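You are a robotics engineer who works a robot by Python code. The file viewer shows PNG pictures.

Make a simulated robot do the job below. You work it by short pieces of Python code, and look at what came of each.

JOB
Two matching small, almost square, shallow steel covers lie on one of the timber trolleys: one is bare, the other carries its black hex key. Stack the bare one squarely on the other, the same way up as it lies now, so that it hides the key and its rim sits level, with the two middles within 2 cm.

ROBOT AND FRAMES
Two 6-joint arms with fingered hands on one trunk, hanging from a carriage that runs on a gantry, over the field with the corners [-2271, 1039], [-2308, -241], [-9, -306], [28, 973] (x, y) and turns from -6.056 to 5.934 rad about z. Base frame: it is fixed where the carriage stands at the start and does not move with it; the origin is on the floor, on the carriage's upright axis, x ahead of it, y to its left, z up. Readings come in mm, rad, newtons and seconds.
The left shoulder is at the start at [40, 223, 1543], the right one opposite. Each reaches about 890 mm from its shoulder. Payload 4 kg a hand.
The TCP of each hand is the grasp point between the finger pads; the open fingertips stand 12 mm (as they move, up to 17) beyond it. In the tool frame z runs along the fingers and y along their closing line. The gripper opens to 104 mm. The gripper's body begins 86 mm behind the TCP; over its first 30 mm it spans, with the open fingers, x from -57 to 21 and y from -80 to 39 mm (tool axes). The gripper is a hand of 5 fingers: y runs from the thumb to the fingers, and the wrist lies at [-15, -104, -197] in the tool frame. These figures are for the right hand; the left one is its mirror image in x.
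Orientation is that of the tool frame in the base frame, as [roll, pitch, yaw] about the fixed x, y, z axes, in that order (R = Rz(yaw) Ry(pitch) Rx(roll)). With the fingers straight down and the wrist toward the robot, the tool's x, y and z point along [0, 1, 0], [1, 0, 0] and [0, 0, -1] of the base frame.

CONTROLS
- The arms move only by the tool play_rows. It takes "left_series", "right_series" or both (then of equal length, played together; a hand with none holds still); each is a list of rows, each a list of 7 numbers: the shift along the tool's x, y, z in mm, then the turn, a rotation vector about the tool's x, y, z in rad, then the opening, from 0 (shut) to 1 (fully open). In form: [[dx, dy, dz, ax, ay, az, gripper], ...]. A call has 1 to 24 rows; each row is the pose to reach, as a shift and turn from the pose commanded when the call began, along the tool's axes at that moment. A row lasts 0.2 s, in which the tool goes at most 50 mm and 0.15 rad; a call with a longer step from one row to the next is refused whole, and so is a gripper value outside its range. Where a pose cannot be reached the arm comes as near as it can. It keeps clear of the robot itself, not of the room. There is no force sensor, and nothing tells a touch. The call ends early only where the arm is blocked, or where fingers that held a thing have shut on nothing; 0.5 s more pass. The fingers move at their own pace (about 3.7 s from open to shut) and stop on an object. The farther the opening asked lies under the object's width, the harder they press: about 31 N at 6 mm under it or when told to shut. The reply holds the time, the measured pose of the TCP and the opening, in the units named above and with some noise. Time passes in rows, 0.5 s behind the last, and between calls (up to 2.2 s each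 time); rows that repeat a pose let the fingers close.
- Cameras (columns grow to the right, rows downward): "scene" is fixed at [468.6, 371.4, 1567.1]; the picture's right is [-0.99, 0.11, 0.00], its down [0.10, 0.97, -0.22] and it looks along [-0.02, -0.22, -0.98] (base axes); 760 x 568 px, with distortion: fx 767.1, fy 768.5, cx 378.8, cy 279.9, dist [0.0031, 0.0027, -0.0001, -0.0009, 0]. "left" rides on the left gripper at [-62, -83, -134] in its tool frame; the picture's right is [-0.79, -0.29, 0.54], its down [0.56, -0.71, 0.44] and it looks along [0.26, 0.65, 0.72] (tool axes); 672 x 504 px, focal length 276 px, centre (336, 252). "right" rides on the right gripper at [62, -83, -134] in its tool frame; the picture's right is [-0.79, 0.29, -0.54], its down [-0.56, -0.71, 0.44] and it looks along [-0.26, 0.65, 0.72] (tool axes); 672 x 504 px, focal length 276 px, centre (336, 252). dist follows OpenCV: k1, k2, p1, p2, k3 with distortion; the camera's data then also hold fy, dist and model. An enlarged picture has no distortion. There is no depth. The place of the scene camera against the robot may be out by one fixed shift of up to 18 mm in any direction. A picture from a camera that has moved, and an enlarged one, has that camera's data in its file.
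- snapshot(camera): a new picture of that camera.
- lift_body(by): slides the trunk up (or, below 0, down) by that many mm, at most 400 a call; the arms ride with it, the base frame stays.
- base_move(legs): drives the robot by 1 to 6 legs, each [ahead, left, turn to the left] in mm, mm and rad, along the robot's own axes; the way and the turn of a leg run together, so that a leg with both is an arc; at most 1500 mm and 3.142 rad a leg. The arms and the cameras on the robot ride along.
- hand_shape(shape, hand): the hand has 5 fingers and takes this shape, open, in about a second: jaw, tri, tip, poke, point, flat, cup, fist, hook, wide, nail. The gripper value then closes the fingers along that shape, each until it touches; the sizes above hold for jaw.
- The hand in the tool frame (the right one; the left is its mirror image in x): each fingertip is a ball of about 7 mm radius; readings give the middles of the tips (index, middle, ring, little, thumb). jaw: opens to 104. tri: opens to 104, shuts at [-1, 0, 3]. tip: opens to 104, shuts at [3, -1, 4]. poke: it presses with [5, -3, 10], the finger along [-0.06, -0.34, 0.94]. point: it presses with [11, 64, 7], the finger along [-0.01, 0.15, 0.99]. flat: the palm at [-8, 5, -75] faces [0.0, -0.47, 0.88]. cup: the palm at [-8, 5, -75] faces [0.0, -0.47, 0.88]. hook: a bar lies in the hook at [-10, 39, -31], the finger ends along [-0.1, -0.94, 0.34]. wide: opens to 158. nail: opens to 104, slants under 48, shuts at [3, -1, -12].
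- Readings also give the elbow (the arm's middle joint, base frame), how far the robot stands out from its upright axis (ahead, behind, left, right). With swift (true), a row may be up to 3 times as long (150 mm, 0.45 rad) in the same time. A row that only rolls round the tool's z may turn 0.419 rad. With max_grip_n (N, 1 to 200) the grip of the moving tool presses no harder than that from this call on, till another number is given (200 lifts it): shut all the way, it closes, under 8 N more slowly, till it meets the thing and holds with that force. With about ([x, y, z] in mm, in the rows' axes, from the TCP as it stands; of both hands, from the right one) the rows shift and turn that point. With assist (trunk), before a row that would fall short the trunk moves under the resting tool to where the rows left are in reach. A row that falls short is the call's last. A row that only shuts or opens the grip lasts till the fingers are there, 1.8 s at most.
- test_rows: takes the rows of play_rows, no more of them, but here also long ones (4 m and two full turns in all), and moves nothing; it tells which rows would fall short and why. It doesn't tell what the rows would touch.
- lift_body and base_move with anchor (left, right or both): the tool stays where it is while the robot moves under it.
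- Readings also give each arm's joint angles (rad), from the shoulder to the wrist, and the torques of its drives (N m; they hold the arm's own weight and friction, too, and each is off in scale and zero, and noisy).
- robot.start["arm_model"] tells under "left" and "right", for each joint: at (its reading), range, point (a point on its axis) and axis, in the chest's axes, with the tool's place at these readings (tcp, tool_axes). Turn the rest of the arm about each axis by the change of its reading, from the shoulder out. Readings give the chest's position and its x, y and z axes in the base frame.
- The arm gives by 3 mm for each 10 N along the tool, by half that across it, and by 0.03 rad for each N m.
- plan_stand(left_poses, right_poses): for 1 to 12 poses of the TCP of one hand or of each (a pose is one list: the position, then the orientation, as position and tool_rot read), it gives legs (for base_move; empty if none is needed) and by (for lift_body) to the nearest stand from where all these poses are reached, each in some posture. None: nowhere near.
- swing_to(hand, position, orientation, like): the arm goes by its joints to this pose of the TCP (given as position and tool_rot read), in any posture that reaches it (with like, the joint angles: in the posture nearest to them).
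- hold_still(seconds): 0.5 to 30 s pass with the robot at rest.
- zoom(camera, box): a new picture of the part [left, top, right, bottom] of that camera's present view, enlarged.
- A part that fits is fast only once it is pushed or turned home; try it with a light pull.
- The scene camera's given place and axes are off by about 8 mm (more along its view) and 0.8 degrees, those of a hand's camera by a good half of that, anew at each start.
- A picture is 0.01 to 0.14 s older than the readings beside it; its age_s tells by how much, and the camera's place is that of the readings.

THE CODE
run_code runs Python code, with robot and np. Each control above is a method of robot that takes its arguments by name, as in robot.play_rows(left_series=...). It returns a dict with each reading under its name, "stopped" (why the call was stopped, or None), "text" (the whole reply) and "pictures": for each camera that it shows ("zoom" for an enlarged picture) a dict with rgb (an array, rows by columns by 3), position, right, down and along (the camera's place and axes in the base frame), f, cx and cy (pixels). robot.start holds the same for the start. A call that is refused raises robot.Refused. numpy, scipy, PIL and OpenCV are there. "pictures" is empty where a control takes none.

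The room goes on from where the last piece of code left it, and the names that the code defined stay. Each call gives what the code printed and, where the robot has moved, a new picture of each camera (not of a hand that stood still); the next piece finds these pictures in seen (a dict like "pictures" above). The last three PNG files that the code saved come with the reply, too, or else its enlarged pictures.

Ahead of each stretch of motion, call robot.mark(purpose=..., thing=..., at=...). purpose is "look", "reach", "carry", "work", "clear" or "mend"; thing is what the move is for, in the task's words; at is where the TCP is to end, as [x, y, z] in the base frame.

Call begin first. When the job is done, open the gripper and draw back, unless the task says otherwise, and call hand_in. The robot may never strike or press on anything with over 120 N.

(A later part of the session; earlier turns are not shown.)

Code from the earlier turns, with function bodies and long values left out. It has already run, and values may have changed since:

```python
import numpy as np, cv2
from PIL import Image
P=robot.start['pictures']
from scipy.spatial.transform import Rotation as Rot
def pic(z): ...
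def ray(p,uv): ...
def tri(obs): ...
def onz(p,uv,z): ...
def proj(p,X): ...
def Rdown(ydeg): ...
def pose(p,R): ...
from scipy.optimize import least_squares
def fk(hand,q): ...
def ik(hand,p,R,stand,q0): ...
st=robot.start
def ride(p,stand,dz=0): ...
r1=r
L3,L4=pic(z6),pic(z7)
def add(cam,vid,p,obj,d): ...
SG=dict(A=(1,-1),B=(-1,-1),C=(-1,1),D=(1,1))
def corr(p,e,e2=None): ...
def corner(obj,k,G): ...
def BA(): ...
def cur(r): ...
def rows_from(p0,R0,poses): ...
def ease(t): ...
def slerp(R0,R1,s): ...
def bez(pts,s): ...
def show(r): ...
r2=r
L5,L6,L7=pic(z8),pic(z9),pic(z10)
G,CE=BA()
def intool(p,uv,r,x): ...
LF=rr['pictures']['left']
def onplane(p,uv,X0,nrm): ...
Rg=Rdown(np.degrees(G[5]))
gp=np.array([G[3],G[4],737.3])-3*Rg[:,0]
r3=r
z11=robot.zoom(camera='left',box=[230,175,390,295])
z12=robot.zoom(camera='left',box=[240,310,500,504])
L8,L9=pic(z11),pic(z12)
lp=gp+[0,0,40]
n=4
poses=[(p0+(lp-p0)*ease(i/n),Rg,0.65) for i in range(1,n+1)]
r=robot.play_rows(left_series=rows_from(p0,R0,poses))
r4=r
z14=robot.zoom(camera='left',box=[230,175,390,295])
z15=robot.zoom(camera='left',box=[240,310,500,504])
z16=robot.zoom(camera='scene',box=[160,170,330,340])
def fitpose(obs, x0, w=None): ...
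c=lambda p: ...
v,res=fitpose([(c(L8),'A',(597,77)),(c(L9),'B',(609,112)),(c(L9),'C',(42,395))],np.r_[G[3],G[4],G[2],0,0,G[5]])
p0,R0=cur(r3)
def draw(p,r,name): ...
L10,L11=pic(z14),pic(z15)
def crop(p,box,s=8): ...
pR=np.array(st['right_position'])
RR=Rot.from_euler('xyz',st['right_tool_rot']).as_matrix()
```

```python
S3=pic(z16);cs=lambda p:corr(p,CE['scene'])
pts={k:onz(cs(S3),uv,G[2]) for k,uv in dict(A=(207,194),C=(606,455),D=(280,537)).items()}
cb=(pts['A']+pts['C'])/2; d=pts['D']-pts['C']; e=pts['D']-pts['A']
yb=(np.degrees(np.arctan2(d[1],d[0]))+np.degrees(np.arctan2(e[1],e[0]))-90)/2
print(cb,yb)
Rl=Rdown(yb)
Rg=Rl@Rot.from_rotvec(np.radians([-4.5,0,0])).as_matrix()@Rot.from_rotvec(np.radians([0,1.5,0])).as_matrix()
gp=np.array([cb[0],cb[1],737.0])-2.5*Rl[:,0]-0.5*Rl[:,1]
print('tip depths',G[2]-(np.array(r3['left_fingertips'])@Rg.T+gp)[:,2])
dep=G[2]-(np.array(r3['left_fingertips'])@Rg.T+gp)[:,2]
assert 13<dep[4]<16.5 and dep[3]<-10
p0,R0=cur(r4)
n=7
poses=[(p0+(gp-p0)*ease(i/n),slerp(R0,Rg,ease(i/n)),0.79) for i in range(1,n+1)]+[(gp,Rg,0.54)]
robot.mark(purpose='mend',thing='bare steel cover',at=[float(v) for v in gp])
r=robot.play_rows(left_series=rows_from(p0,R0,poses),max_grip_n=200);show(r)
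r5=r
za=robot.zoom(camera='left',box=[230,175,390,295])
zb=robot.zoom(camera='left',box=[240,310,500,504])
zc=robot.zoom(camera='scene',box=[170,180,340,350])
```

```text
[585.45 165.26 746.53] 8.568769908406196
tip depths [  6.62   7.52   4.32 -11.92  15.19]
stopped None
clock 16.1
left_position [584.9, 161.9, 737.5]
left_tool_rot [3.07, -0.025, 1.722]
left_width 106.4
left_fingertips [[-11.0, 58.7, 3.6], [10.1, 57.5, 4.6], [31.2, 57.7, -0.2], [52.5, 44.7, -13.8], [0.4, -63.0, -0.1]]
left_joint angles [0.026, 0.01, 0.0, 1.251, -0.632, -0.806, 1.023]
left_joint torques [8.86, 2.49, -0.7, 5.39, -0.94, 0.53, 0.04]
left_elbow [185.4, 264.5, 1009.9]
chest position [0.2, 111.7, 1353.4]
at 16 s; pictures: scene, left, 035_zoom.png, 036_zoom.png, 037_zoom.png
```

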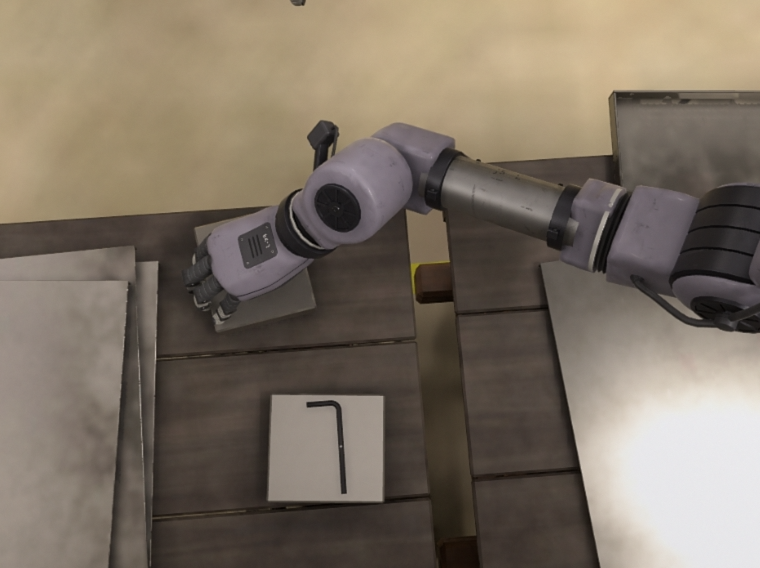

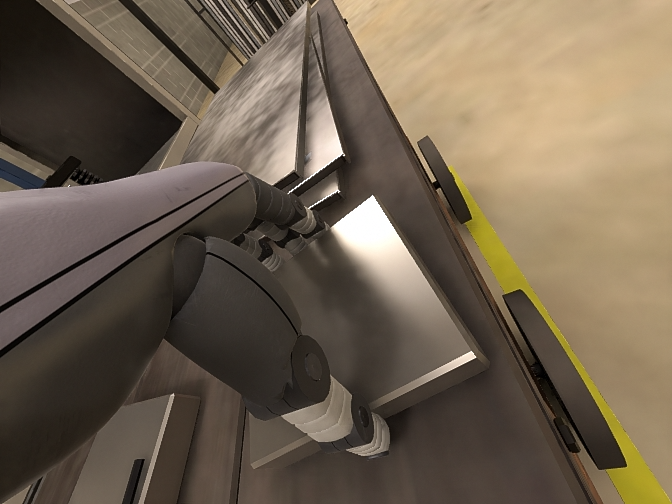

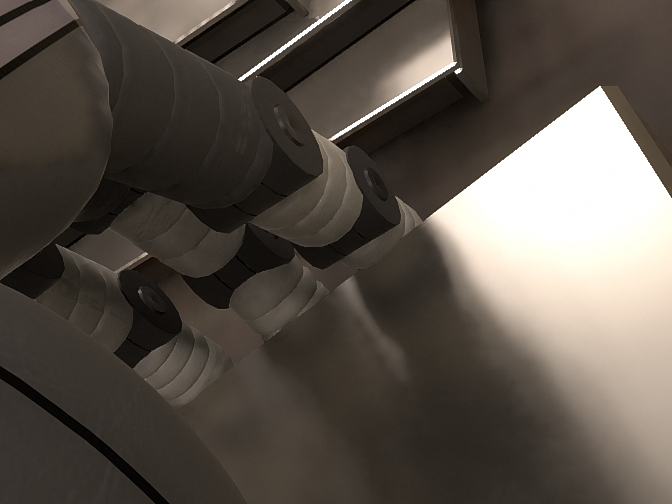

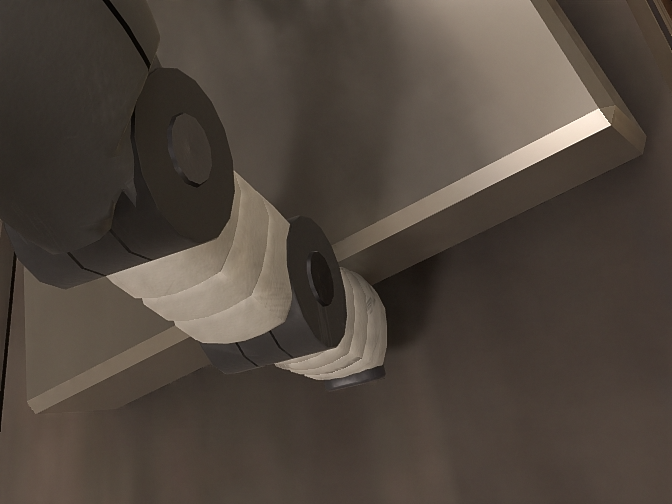

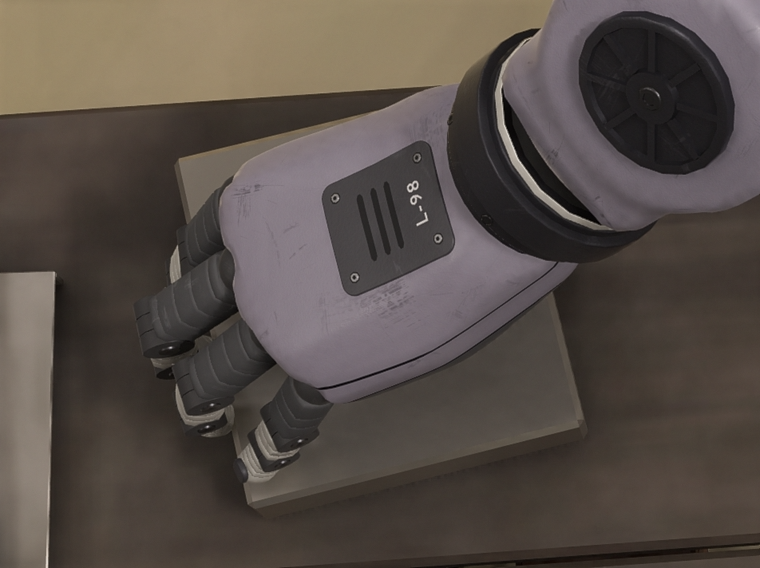

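```python
lp=gp+[0,0,10]
poses=[(gp+[0,0,dz],Rg,0.54) for dz in (1.5,4,7,10)]
robot.mark(purpose='carry',thing='bare steel cover',at=[520,363,762])
r=robot.play_rows(left_series=rows_from(gp,Rg,poses));show(r)
r6=r;cmd=(lp,Rg)
zd=robot.zoom(camera='left',box=[230,175,390,295])
ze=robot.zoom(camera='left',box=[240,310,500,504])
zf=robot.zoom(camera='scene',box=[170,180,340,350])
```

```text
stopped None
clock 17.4
left_position [584.5, 162.3, 744.1]
left_tool_rot [3.064, -0.025, 1.723]
left_width 104.3
left_fingertips [[-10.9, 60.2, 2.2], [9.8, 58.6, 4.1], [31.2, 57.7, -0.2], [52.2, 43.5, -12.6], [-0.8, -63.0, -0.2]]
left_joint angles [0.019, 0.01, 0.0, 1.283, -0.627, -0.826, 1.009]
left_joint torques [11.04, 1.58, -0.69, 7.94, -1.8, 0.88, 0.1]
left_elbow [184.0, 265.5, 1008.2]
chest position [0.2, 111.6, 1353.3]
at 17 s; pictures: scene, left, 040_zoom.png, 041_zoom.png, 042_zoom.png
```

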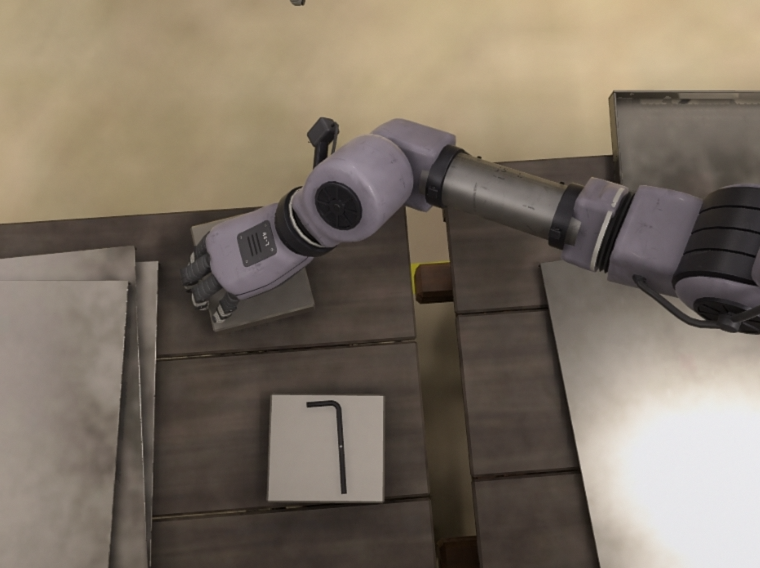

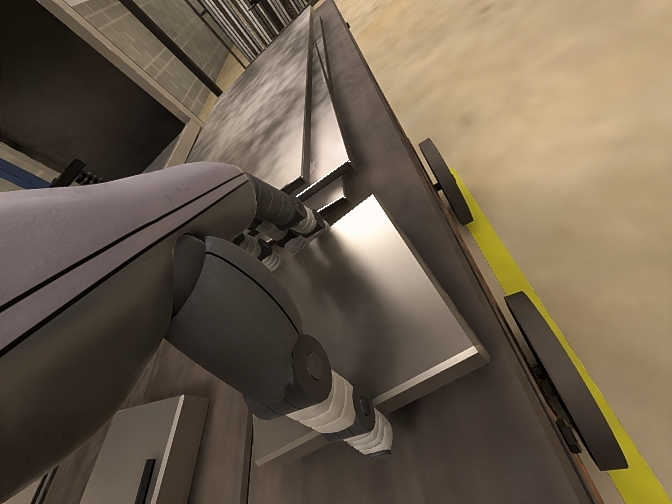

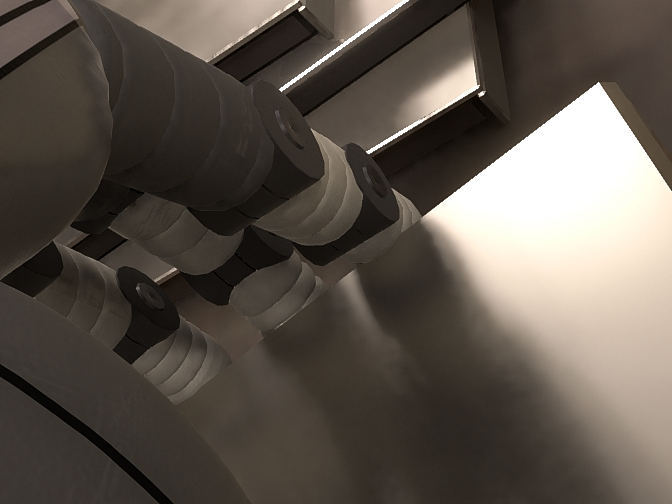

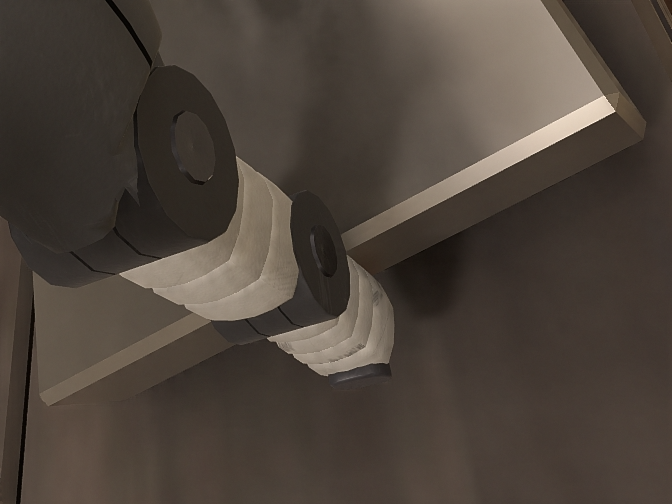

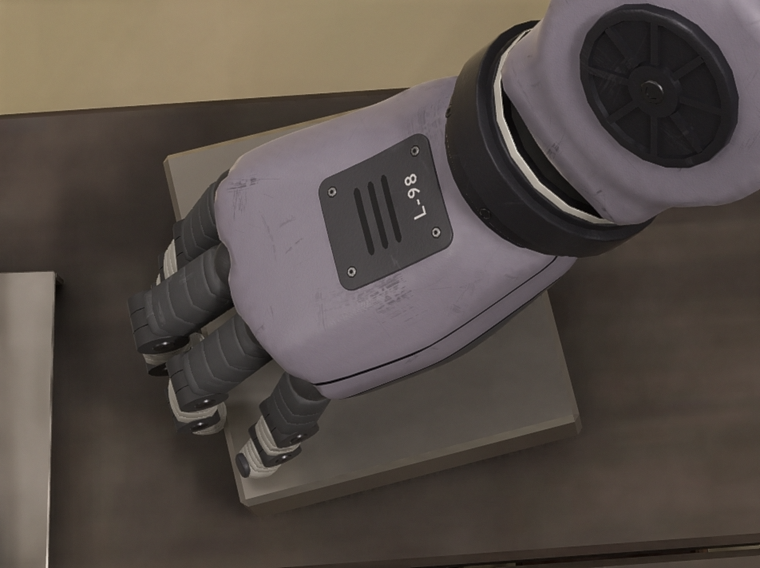

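```python
pl0,Rl0=cur(st)
Mn=np.mean([cur(a)[1].T@np.stack([p['right'],p['down'],p['along']],1) for a,p in [(st,P['left']),(r1,L3),(r2,L5),(r3,L8),(r4,L10),(r5,pic(za)),(r6,pic(zd))]],0)
print([cur(a)[1].T@(p['position']-cur(a)[0]) for a,p in [(st,P['left']),(r1,L3),(r2,L5),(r3,L8),(r4,L10),(r5,pic(za)),(r6,pic(zd))]])
def ct(p):
    q=dict(p);q['position']=np.array([-61.7,-82.6,-134.]);q['right'],q['down'],q['along']=Mn.T
    return corr(q,CE['left'])
x0=np.r_[3,0,-9,Rot.from_matrix(Rdown(0).T).as_rotvec()]
def inhand(obs,r):
    v,res=fitpose([(ct(p),k,uv) for p,k,uv in obs],x0)
    Rc=Rot.from_rotvec(v[3:]).as_matrix();p0,R0=cur(r)
    print('tool',v[:3],np.degrees(Rot.from_matrix(Rc@Rdown(0)).as_rotvec()),'world',p0+R0@v[:3],Rot.from_matrix(R0@Rc).as_euler('xyz',degrees=True))
    return v[:3],Rc
inhand([(pic(za),'A',(602,86)),(pic(zb),'B',(599,109)),(pic(zb),'C',(28,402))],r5)
tc,Rc=inhand([(pic(zd),'A',(599,82)),(pic(ze),'B',(605,97)),(pic(ze),'C',(41,395))],r6)
Rtar=Rot.from_euler('z',G[8]-np.pi/2).as_matrix()
ctar=np.array([G[6],G[7],G[2]+24])
Rp=Rtar@Rc.T; pp=ctar-Rp@tc
print(pp,Rot.from_matrix(Rp).as_euler('xyz'))
hp=pp+[0,0,28]
n=24
def sm(t): # gentle ends, steady middle
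    a=.3;v=1/(1-a)
    return v*t*t/(2*a) if t<a else (v*(t-a/2) if t<1-a else 1-v*(1-t)**2/(2*a))
poses=[]
for i in range(1,n+1):
    s=sm(i/n)
    poses.append((bez([lp,lp+[0,0,60],hp+[0,0,25],hp],s),slerp(Rg,Rp,sm(max(0,(i-2)/(n-2)))),0.54))
rows=rows_from(lp,Rg,poses)
for p,R,_ in poses: print(p,round(np.degrees(np.arctan2(R[1,1],R[0,1])),1))
print(robot.test_rows(left_series=rows)['text'])
```

```text
[array([ -63.02,  -81.2 , -134.77]), array([ -61.19,  -81.58, -134.55]), array([ -61.16,  -83.25, -134.5 ]), array([ -60.8 ,  -81.41, -132.81]), array([ -62.64,  -81.14, -132.86]), array([ -61.35,  -81.83, -133.37]), array([ -61.65,  -81.02, -134.27])]
tool [ 3.75 -0.94 -8.62] [ 4.49 -1.99  0.02] world [582.83 165.17 746.12] [-0.55  0.39  8.58]
tool [ 3.13  0.36 -7.16] [ 2.84 -1.03 -0.74] world [583.86 165.19 751.34] [ 0.37 -1.62  9.39]
[519.33 363.88 763.31] [ 3.09 -0.02 -0.12]
[585.33 162.72 747.74] 8.6
[585.28 162.88 749.93] 8.6
[585.07 163.53 753.49] 8.0
[584.5  165.24 758.24] 6.5
[583.36 168.71 764.  ] 3.9
[581.38 174.75 770.47] 0.2
[578.31 184.13 777.36] -4.4
[574.12 196.88 784.01] -10.2
[569.26 211.7  789.69] -16.8
[563.89 228.05 794.41] -23.7
[558.2  245.42 798.18] -30.6
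[552.33 263.29 801.03] -37.4
[546.46 281.17 802.98] -44.3
[540.77 298.54 804.04] -51.2
[535.4  314.89 804.24] -58.0
[530.54 329.71 803.6 ] -64.9
[526.35 342.46 802.14] -71.7
[523.28 351.84 800.14] -78.4
[521.3  357.88 797.94] -84.1
[520.15 361.35 795.82] -88.8
[519.59 363.06 793.96] -92.4
[519.38 363.71 792.52] -95.0
[519.33 363.87 791.62] -96.6
[519.33 363.88 791.31] -97.1
every row is in reach
left fingertips at the last pose, as now bent (base frame): [[502.0, 306.0, 792.0], [523.0, 304.0, 790.0], [544.0, 303.0, 795.0], [566.0, 315.0, 807.0], [527.0, 427.0, 788.0]]
at 17 s; pictures: scene
```

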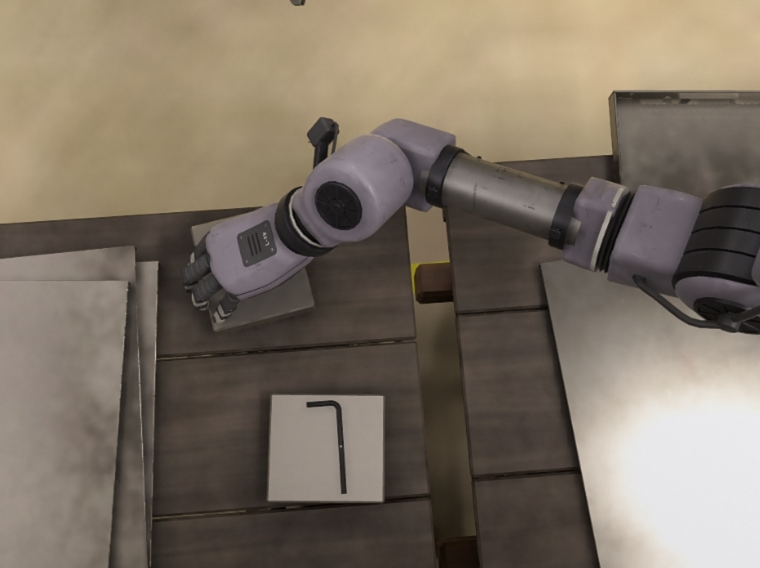

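```python
r=robot.hold_still(seconds=1.0);show(r);r7=r
zg=robot.zoom(camera='left',box=[230,175,390,295])
zh=robot.zoom(camera='left',box=[240,310,500,504])
def track(a,b,pts):
    g0=cv2.cvtColor(a['rgb'],cv2.COLOR_RGB2GRAY);g1=cv2.cvtColor(b['rgb'],cv2.COLOR_RGB2GRAY)
    q,s,e=cv2.calcOpticalFlowPyrLK(g0,g1,np.array(pts,np.float32).reshape(-1,1,2),None,winSize=(25,25),maxLevel=2)
    return q.reshape(-1,2)
print(track(pic(zd),pic(zg),[(599,82)]),track(pic(ze),pic(zh),[(605,97),(41,395)]))
```

```text
stopped None
clock 18.4
left_position [584.6, 162.2, 744.1]
left_tool_rot [3.064, -0.025, 1.723]
left_width 104.4
left_fingertips [[-10.9, 60.2, 2.2], [9.8, 58.6, 4.1], [30.7, 58.9, 0.0], [53.0, 45.0, -12.7], [0.9, -62.8, 0.2]]
left_joint angles [0.019, 0.01, 0.0, 1.281, -0.627, -0.826, 1.009]
left_joint torques [11.05, 2.13, -0.66, 8.2, -1.7, 0.79, 0.06]
left_elbow [184.0, 265.5, 1008.2]
chest position [0.3, 111.6, 1353.3]
[[599.15  83.05]] [[600.58 102.21]
 [ 40.04 393.47]]
at 18 s; pictures: scene, 047_zoom.png, 048_zoom.png
```

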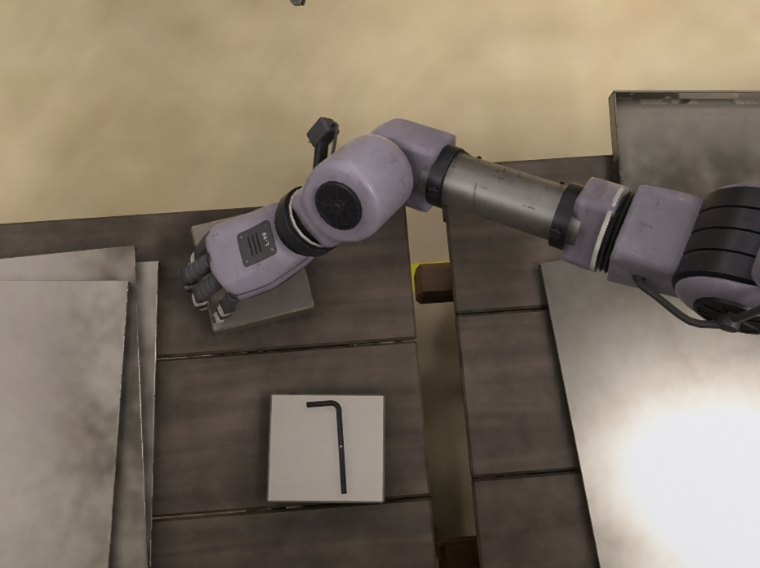

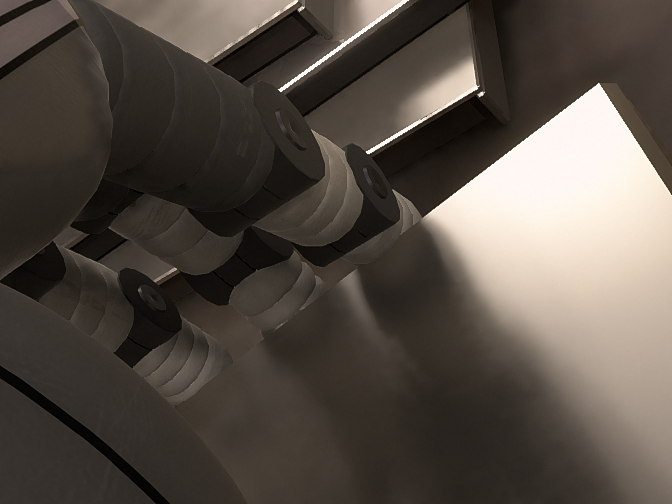

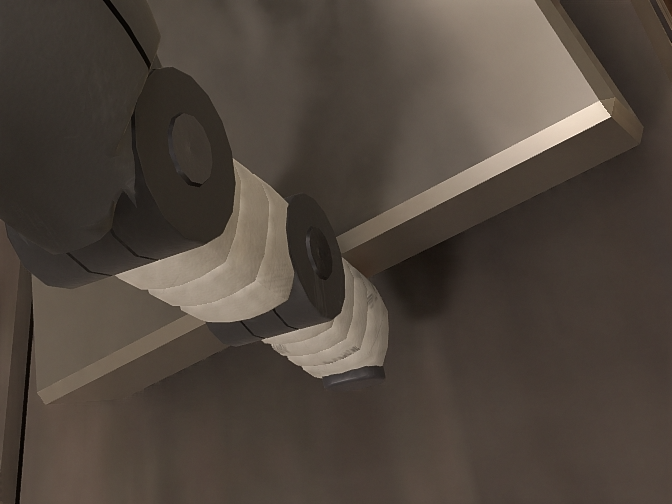

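```python
def ct(p):
    q=dict(p);q['position']=np.array([-61.7,-81.7,-133.9]);q['right'],q['down'],q['along']=Mn.T
    return corr(q,CE['left'])
inhand([(L8,'A',(597,77)),(L9,'B',(609,112)),(L9,'C',(42,395))],r3)
inhand([(pic(za),'A',(602,86)),(pic(zb),'B',(599,109)),(pic(zb),'C',(28,402))],r5)
inhand([(pic(zd),'A',(599,82)),(pic(ze),'B',(605,97)),(pic(ze),'C',(41,395))],r6)
tc,Rc=inhand([(pic(zg),'A',(599.15,83.05)),(pic(zh),'B',(600.6,102.2)),(pic(zh),'C',(39,393.5))],r7)
```

```text
tool [ 3.45  0.83 -7.5 ] [-0.25  0.27 -0.1 ] world [584.49 165.88 746.88] [-0.07 -0.51  9.91]
tool [ 3.75 -0.04 -8.52] [ 4.49 -1.99  0.02] world [583.72 165.3  746.08] [-0.55  0.39  8.58]
tool [ 3.13  1.26 -7.06] [ 2.84 -1.03 -0.74] world [584.76 165.33 751.31] [ 0.37 -1.62  9.39]
tool [ 3.61  1.28 -6.95] [ 2.92 -1.38 -0.29] world [584.81 165.7  751.22] [ 0.04 -1.53  8.94]
at 18 s; pictures: none, as the robot has not moved
```

```python
Rp=Rtar@Rc.T; pp=ctar-Rp@tc
hp=pp+[0,0,20]
n=21;poses=[]
for i in range(1,n+1):
    s=sm(i/n)
    poses.append((bez([lp,lp+[0,0,60],hp+[0,0,22],hp],s),slerp(Rg,Rp,sm(max(0,(i-2)/(n-2)))),0.54))
robot.mark(purpose='carry',thing='bare steel cover',at=[float(v) for v in pp])
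r=robot.play_rows(left_series=rows_from(lp,Rg,poses));show(r)
r8=r;cmd=(hp,Rp)
zi=robot.zoom(camera='left',box=[230,175,390,295])
zj=robot.zoom(camera='left',box=[240,310,500,504])
zk=robot.zoom(camera='scene',box=[240,365,410,535])
```

```text
stopped stopped in row 6 (left hand): the held thing left the tool; the commanded pose is now the measured one
clock 19.9
left_position [582.9, 174.0, 766.9]
left_tool_rot [3.069, -0.032, 1.619]
left_width 47.1
left_fingertips [[-8.6, 31.0, 4.0], [10.3, 31.3, 4.6], [29.0, 33.4, 1.3], [50.2, 32.5, -12.7], [0.3, -31.1, 3.0]]
left_joint angles [-0.035, 0.047, 0.0, 1.429, -0.487, -0.848, 0.815]
left_joint torques [8.25, 1.92, -0.74, 6.51, -1.29, 0.68, 0.07]
left_elbow [175.0, 288.3, 1010.5]
chest position [0.3, 111.5, 1353.3]
at 20 s; pictures: scene, left, 051_zoom.png, 052_zoom.png, 053_zoom.png
```

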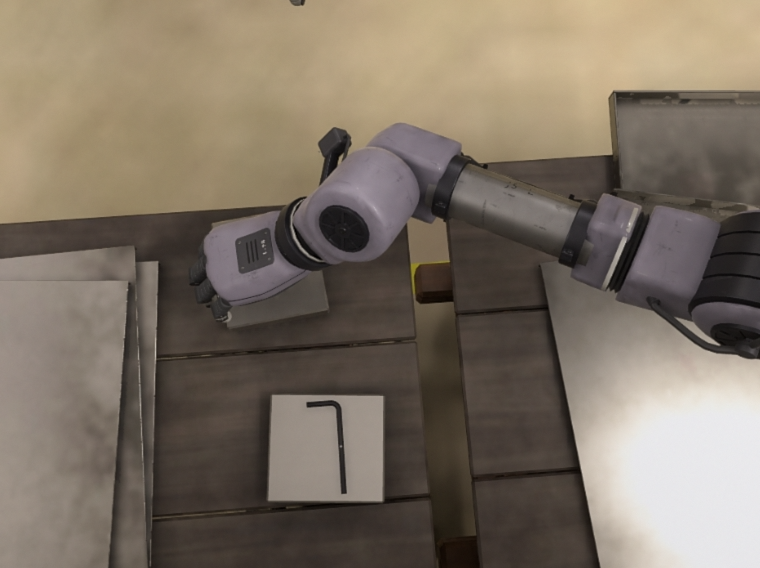

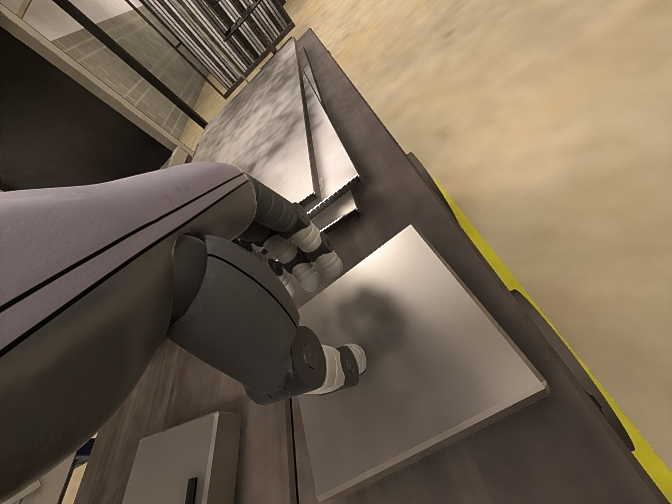

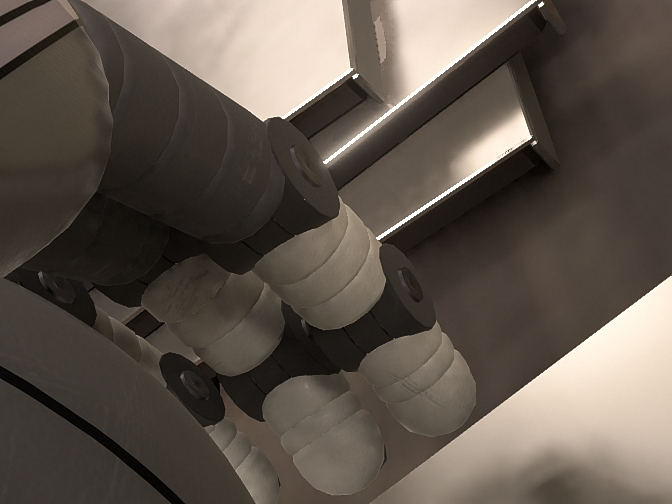

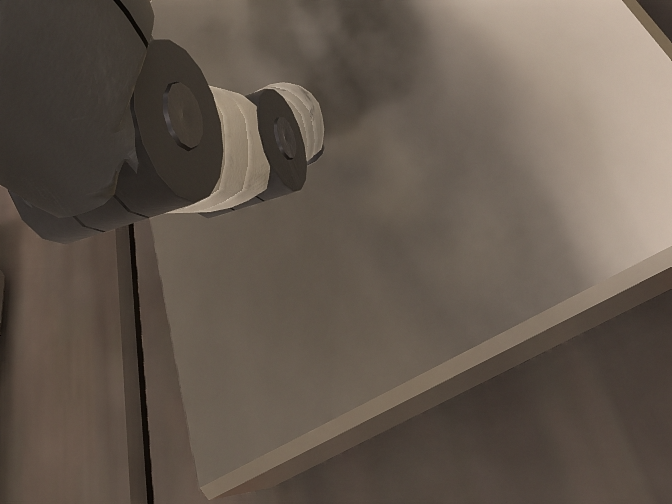

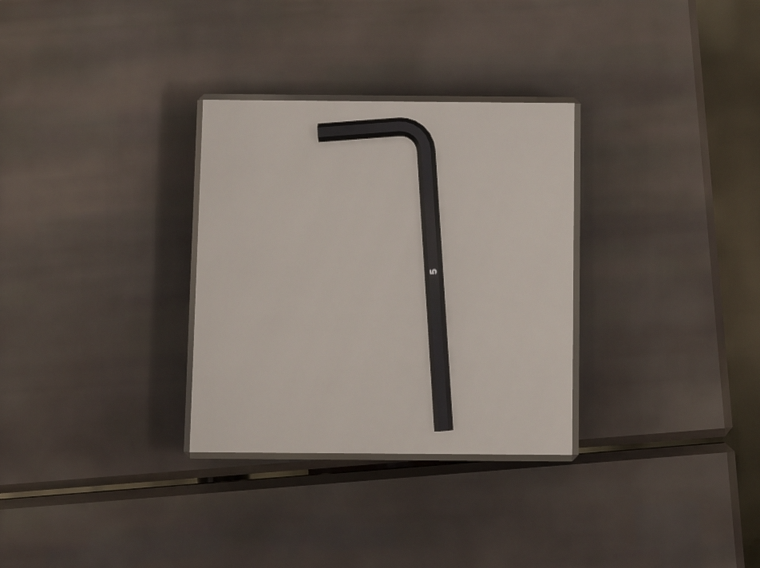

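```python
print(robot.test_rows(left_series=[[0,0,0,0,0,0,0.3]])['text'])
zl=robot.zoom(camera='scene',box=[170,180,340,350])
zm=robot.zoom(camera='left',box=[340,210,600,410])
```

```text
every row is in reach
left fingertips at the last pose, as now bent (base frame): [[632.0, 166.0, 766.0], [631.0, 186.0, 767.0], [630.0, 206.0, 770.0], [623.0, 227.0, 786.0], [533.0, 172.0, 760.0]]
at 20 s; pictures: scene, left, 056_zoom.png, 057_zoom.png
```

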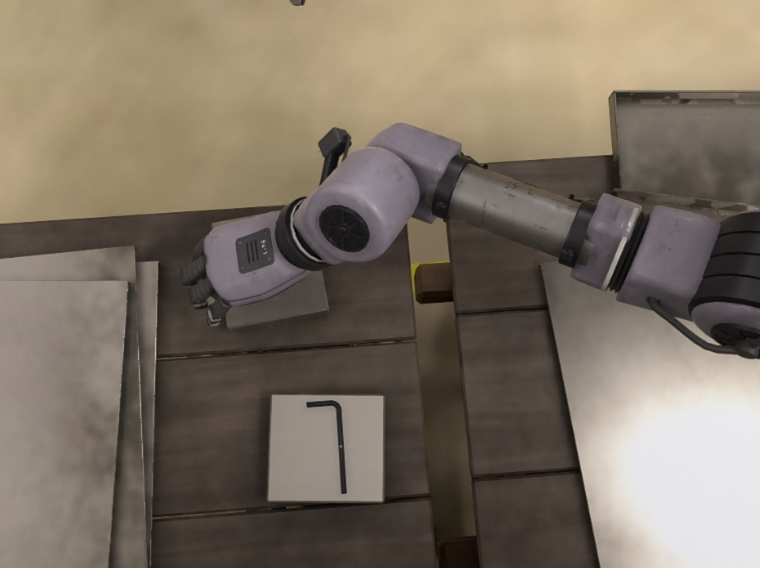

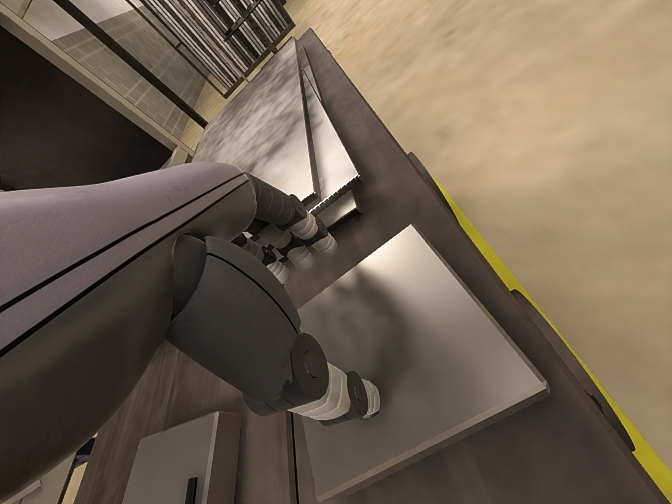

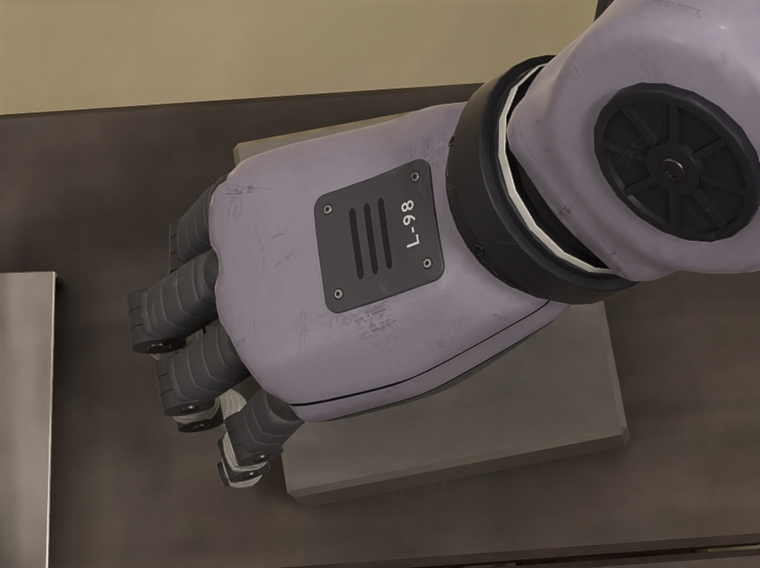

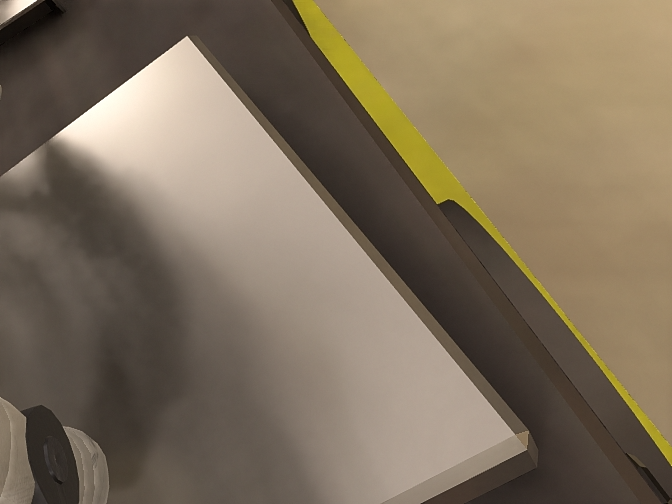

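```python
pts={k:onz(cs(pic(zl)),uv,G[2]) for k,uv in dict(A=(238,145),C=(621,429),D=(292,492)).items()}
cb=(pts['A']+pts['C'])/2; d=pts['D']-pts['C']; e=pts['D']-pts['A']
yb=(np.degrees(np.arctan2(d[1],d[0]))+np.degrees(np.arctan2(e[1],e[0]))-90)/2
print(cb,yb)
t_,R_=inhand([(pic(zm),'A',(188,36)),(pic(zm),'B',(515,433)),(pic(zj),'C',(201,487))],r8)
p0,R0=cur(r8); assert np.linalg.norm(p0+R0@t_-cb)<3
Rl=Rdown(yb)
Rg=Rl@Rot.from_rotvec(np.radians([-5.7,0,0])).as_matrix()@Rot.from_rotvec(np.radians([0,0.5,0])).as_matrix()
gp=np.array([cb[0],cb[1],736.7])-3.0*Rl[:,0]+1.0*Rl[:,1]
print('tip depths',G[2]-(np.array(r5['left_fingertips'])@Rg.T+gp)[:,2])
top=gp+[0,0,27]
poses=[(p0+(top-p0)*ease(i/4),slerp(R0,Rg,ease(i/4)),0.80) for i in range(1,5)]
poses+=[(top+(gp-top)*ease(i/5),Rg,0.80) for i in range(1,6)]+[(gp,Rg,0.61)]
robot.mark(purpose='mend',thing='bare steel cover',at=[float(v) for v in gp])
r=robot.play_rows(left_series=rows_from(p0,R0,poses),max_grip_n=18);show(r)
r9=r
def look():
    return pic(robot.zoom(camera='left',box=[230,175,390,295])),pic(robot.zoom(camera='left',box=[240,310,500,504]))
a9,b9=look()
zc=robot.zoom(camera='scene',box=[170,180,340,350])
```

```text
[567.16 165.71 746.53] 5.233323272832017
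tool [ -8.95 -16.57  18.49] [-3.87  8.48 -3.47] world [568.13 164.97 746.98] [ 9.99 -8.36  5.69]
tip depths [ 7.68  8.61  3.63 -8.79 15.99]
stopped None
clock 23.8
left_position [567.9, 162.8, 737.7]
left_tool_rot [3.04, -0.007, 1.657]
left_width 111.1
left_fingertips [[-11.2, 59.1, 2.5], [9.9, 58.9, 1.7], [31.0, 57.5, 1.0], [53.6, 51.7, -17.2], [-0.2, -63.0, 0.1]]
left_joint angles [-0.049, 0.005, 0.0, 1.321, -0.635, -0.74, 0.99]
left_joint torques [6.83, 2.04, -0.72, 5.25, -1.0, 0.57, 0.04]
left_elbow [165.6, 280.4, 1009.2]
chest position [0.3, 111.6, 1353.4]
at 24 s; pictures: scene, left, 060_zoom.png, 061_zoom.png, 062_zoom.png
```

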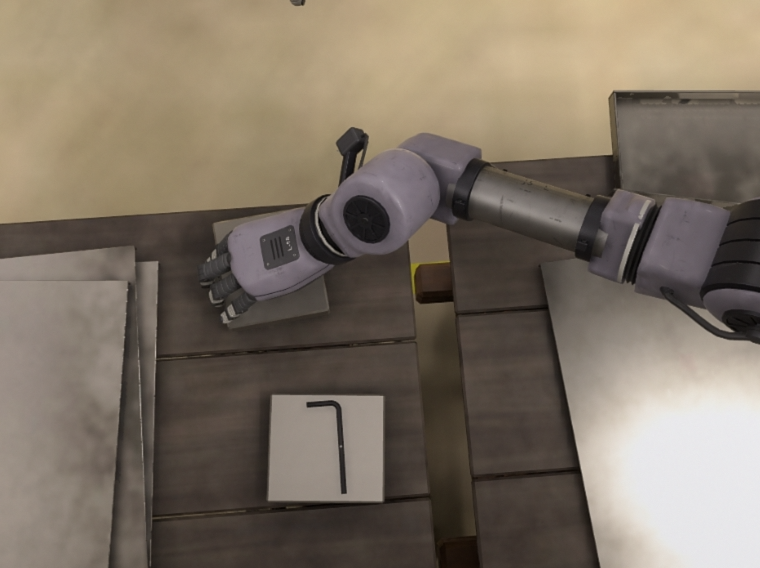

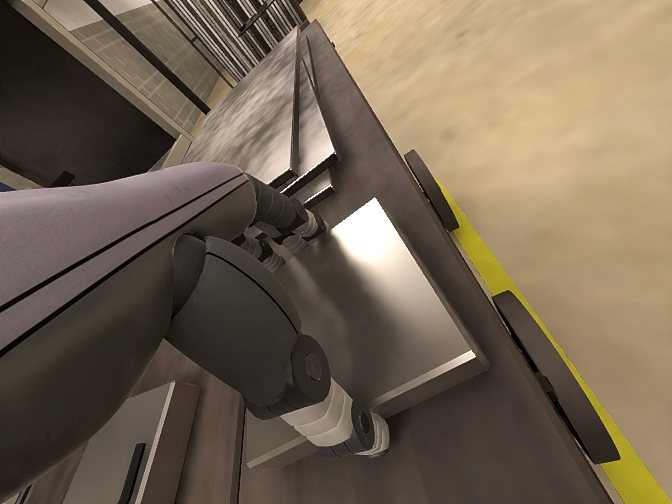

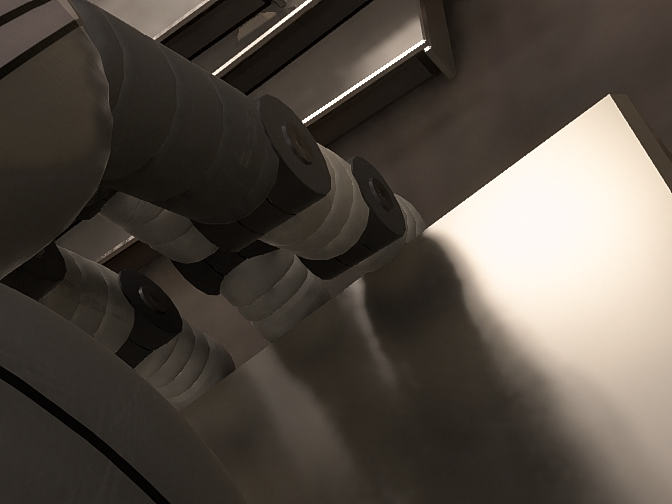

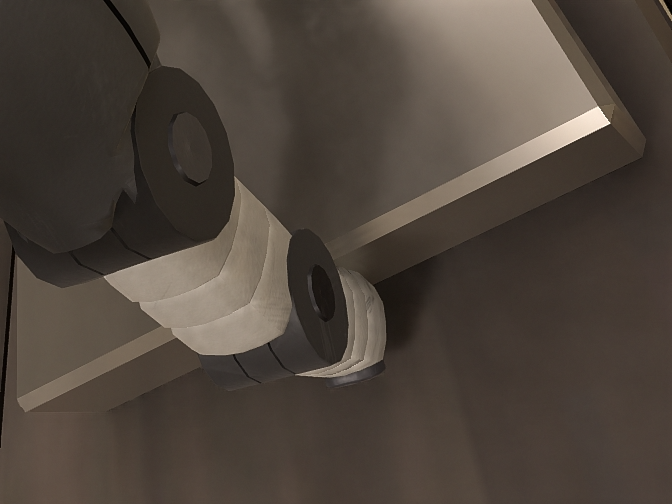

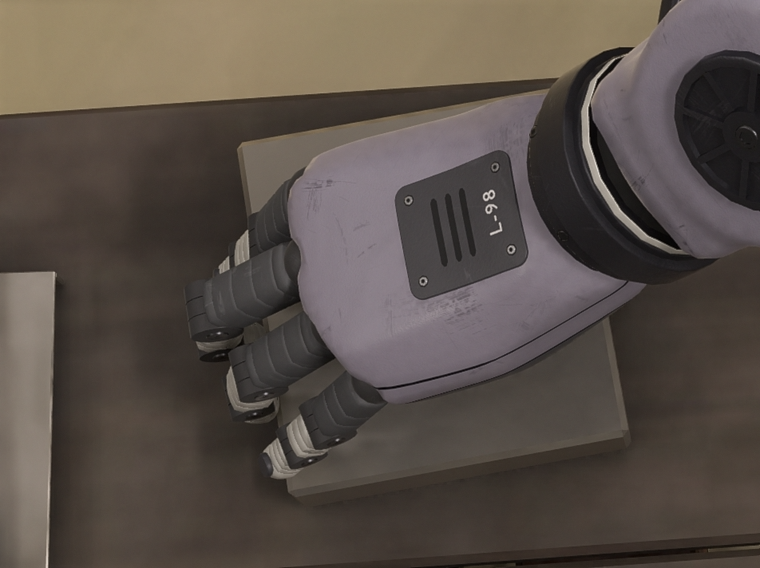

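```python
lp=gp+[0,0,9]
poses=[(gp+[0,0,dz],Rg,0.61) for dz in (1.5,4,7,9)]
robot.mark(purpose='carry',thing='bare steel cover',at=[520,363,762])
r=robot.play_rows(left_series=rows_from(gp,Rg,poses));show(r)
r10=r;cmd=(lp,Rg)
a10,b10=look()
inhand([(a9,'A',(609,94)),(b9,'B',(599,106)),(b9,'C',(17,400))],r9)
```

```text
stopped None
clock 25.1
left_position [569.3, 161.7, 751.2]
left_tool_rot [3.029, -0.006, 1.657]
left_width 104.6
left_fingertips [[-10.0, 47.0, 6.0], [9.4, 56.9, 3.7], [30.8, 53.8, 2.2], [54.5, 50.6, -16.2], [0.1, -52.7, 2.3]]
left_joint angles [-0.052, 0.002, 0.0, 1.361, -0.63, -0.763, 0.967]
left_joint torques [6.03, 0.81, -0.67, 4.96, -0.75, 0.22, 0.0]
left_elbow [162.8, 277.4, 1007.3]
chest position [0.6, 111.7, 1353.6]
tool [ 3.64  0.33 -8.67] [ 5.61 -0.48  0.02] world [567.04 166.32 746.38] [-0.08 -0.21  4.9 ]
at 25 s; pictures: scene, left, 065_zoom.png, 066_zoom.png
```

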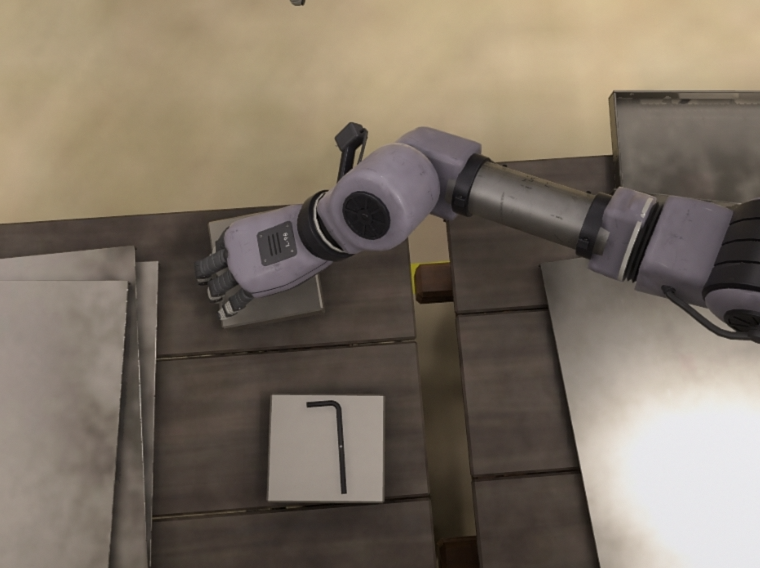

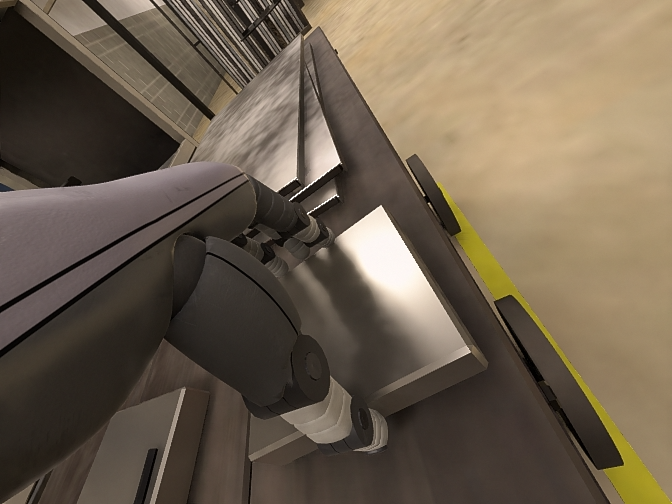

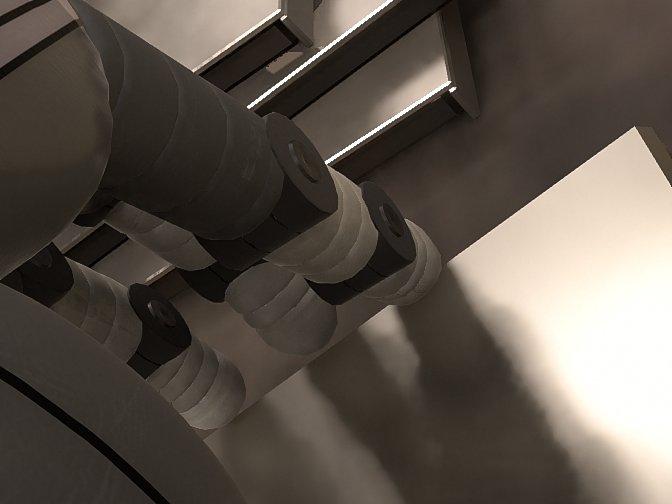

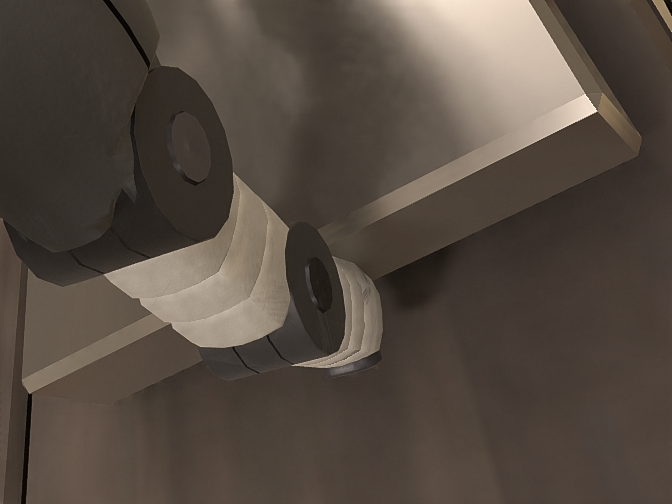

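```python
print(robot.test_rows(left_series=[[0,0,0,0,0,0,0.61]])['text'])
a11=pic(robot.zoom(camera='left',box=[240,175,400,295]))
b11=pic(robot.zoom(camera='left',box=[240,310,500,504]))
s11=pic(robot.zoom(camera='scene',box=[170,180,340,350]))
print(a11['position'],a10['position'])
```

```text
every row is in reach
left fingertips at the last pose, as now bent (base frame): [[616.0, 157.0, 744.0], [624.0, 178.0, 748.0], [619.0, 198.0, 749.0], [612.0, 221.0, 767.0], [516.0, 158.0, 738.0]]
[479.3  90.1 873.5] [479.3  90.1 873.5]
at 25 s; pictures: scene, 069_zoom.png, 070_zoom.png, 071_zoom.png
```

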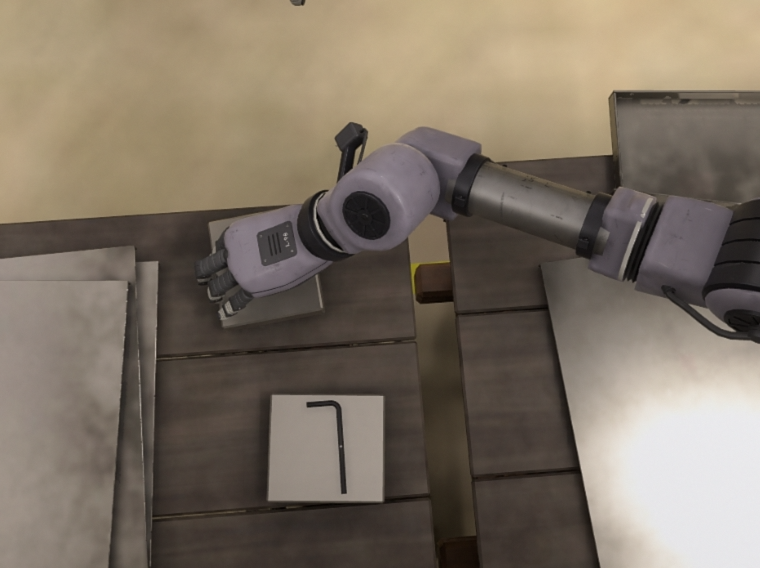

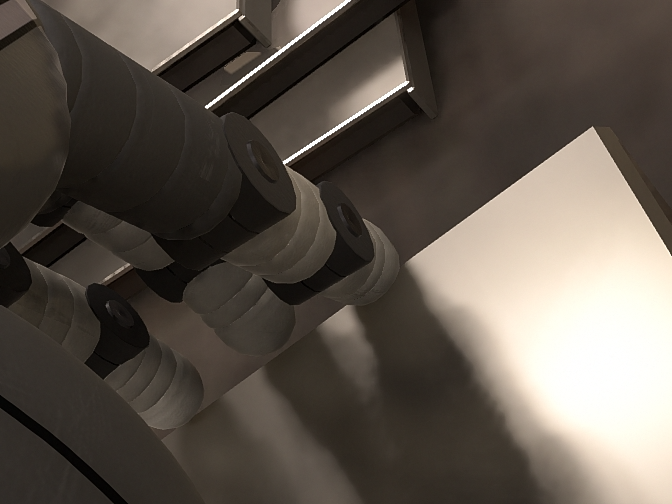

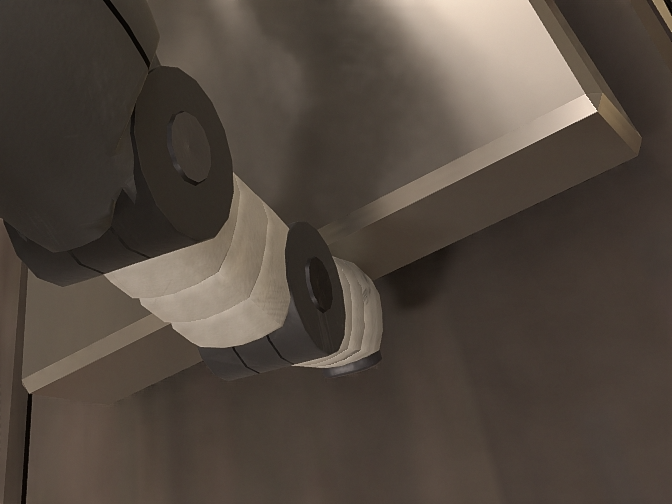

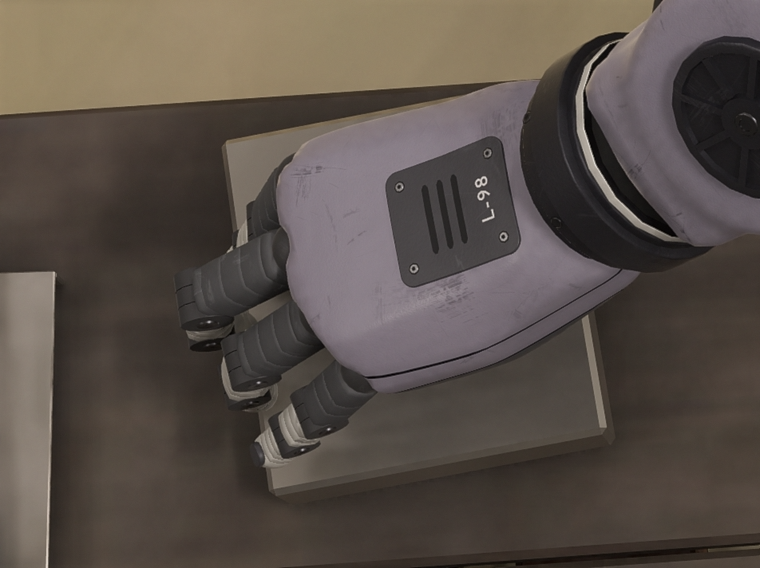

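```python
t_,R_=inhand([(a10,'A',(635,127)),(b10,'B',(586,93)),(b10,'C',(22,380))],r10)
pts={k:onz(cs(s11),uv,G[2]) for k,uv in dict(A=(226,143),C=(599,428),D=(276,491)).items()};print(pts)
def thumbfit(nme,p,uv,r):
    for x in (-8,-10,-12):
        q=ct(p);o,d=ray(q,uv);X=o+d*(x-o[0])/d[0];t=np.array(r['left_fingertips'][4])
        print(nme,x,X[1:],'len',round(np.linalg.norm((t-X)[1:]),1),'slant',round(np.degrees(np.arctan2(X[1]-t[1],t[2]-X[2])),1),end=' | ')
    print()
thumbfit('104',P['left'],(363,399),st);thumbfit('130',LF,(363,436),r2);thumbfit('r3',L9,(318,268),r3);thumbfit('r4',L11,(314,248),r4)
thumbfit('r5',pic(zb),(320,277),r5);thumbfit('r6',pic(ze),(324,251),r6);thumbfit('r9',b9,(323,291),r9)
```

```text
tool [ 3.92  2.53 -2.46] [10.53 -0.82  0.34] world [571.19 165.78 753.96] [-0.47  4.08  4.55]
{'A': array([629.23, 111.3 , 746.53]), 'C': array([515.92, 218.02, 746.53]), 'D': array([619.78, 227.94, 746.53])}
104 -8 [-50.99 -16.37] len 20.1 slant 24.1 | 104 -10 [-52.01 -20.59] len 23.7 slant 17.7 | 104 -12 [-53.02 -24.8 ] len 27.5 slant 13.0 | 
130 -8 [-63.72 -25.74] len 23.4 slant 20.2 | 130 -10 [-64.26 -29.6 ] len 26.9 slant 16.3 | 130 -12 [-64.79 -33.46] len 30.5 slant 13.3 | 
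r3 -8 [-56.14 -20.12] len 21.7 slant 15.4 | r3 -10 [-56.96 -24.2 ] len 25.5 slant 11.2 | r3 -12 [-57.78 -28.27] len 29.4 slant 8.1 | 
r4 -8 [-53.35 -19.35] len 21.9 slant 14.4 | r4 -10 [-54.28 -23.45] len 25.7 slant 10.1 | r4 -12 [-55.2  -27.55] len 29.7 slant 7.0 | 
r5 -8 [-57.36 -20.4 ] len 21.1 slant 15.5 | r5 -10 [-58.13 -24.46] len 24.8 slant 11.3 | r5 -12 [-58.9  -28.52] len 28.7 slant 8.2 | 
r6 -8 [-53.67 -16.35] len 18.7 slant 30.0 | r6 -10 [-54.58 -20.57] len 22.0 slant 22.5 | r6 -12 [-55.49 -24.78] len 25.7 slant 17.0 | 
r9 -8 [-59.2  -20.85] len 21.3 slant 10.3 | r9 -10 [-59.9 -24.9] len 25.2 slant 7.1 | r9 -12 [-60.61 -28.94] len 29.1 slant 4.7 |
at 25 s; pictures: none, as the robot has not moved
```

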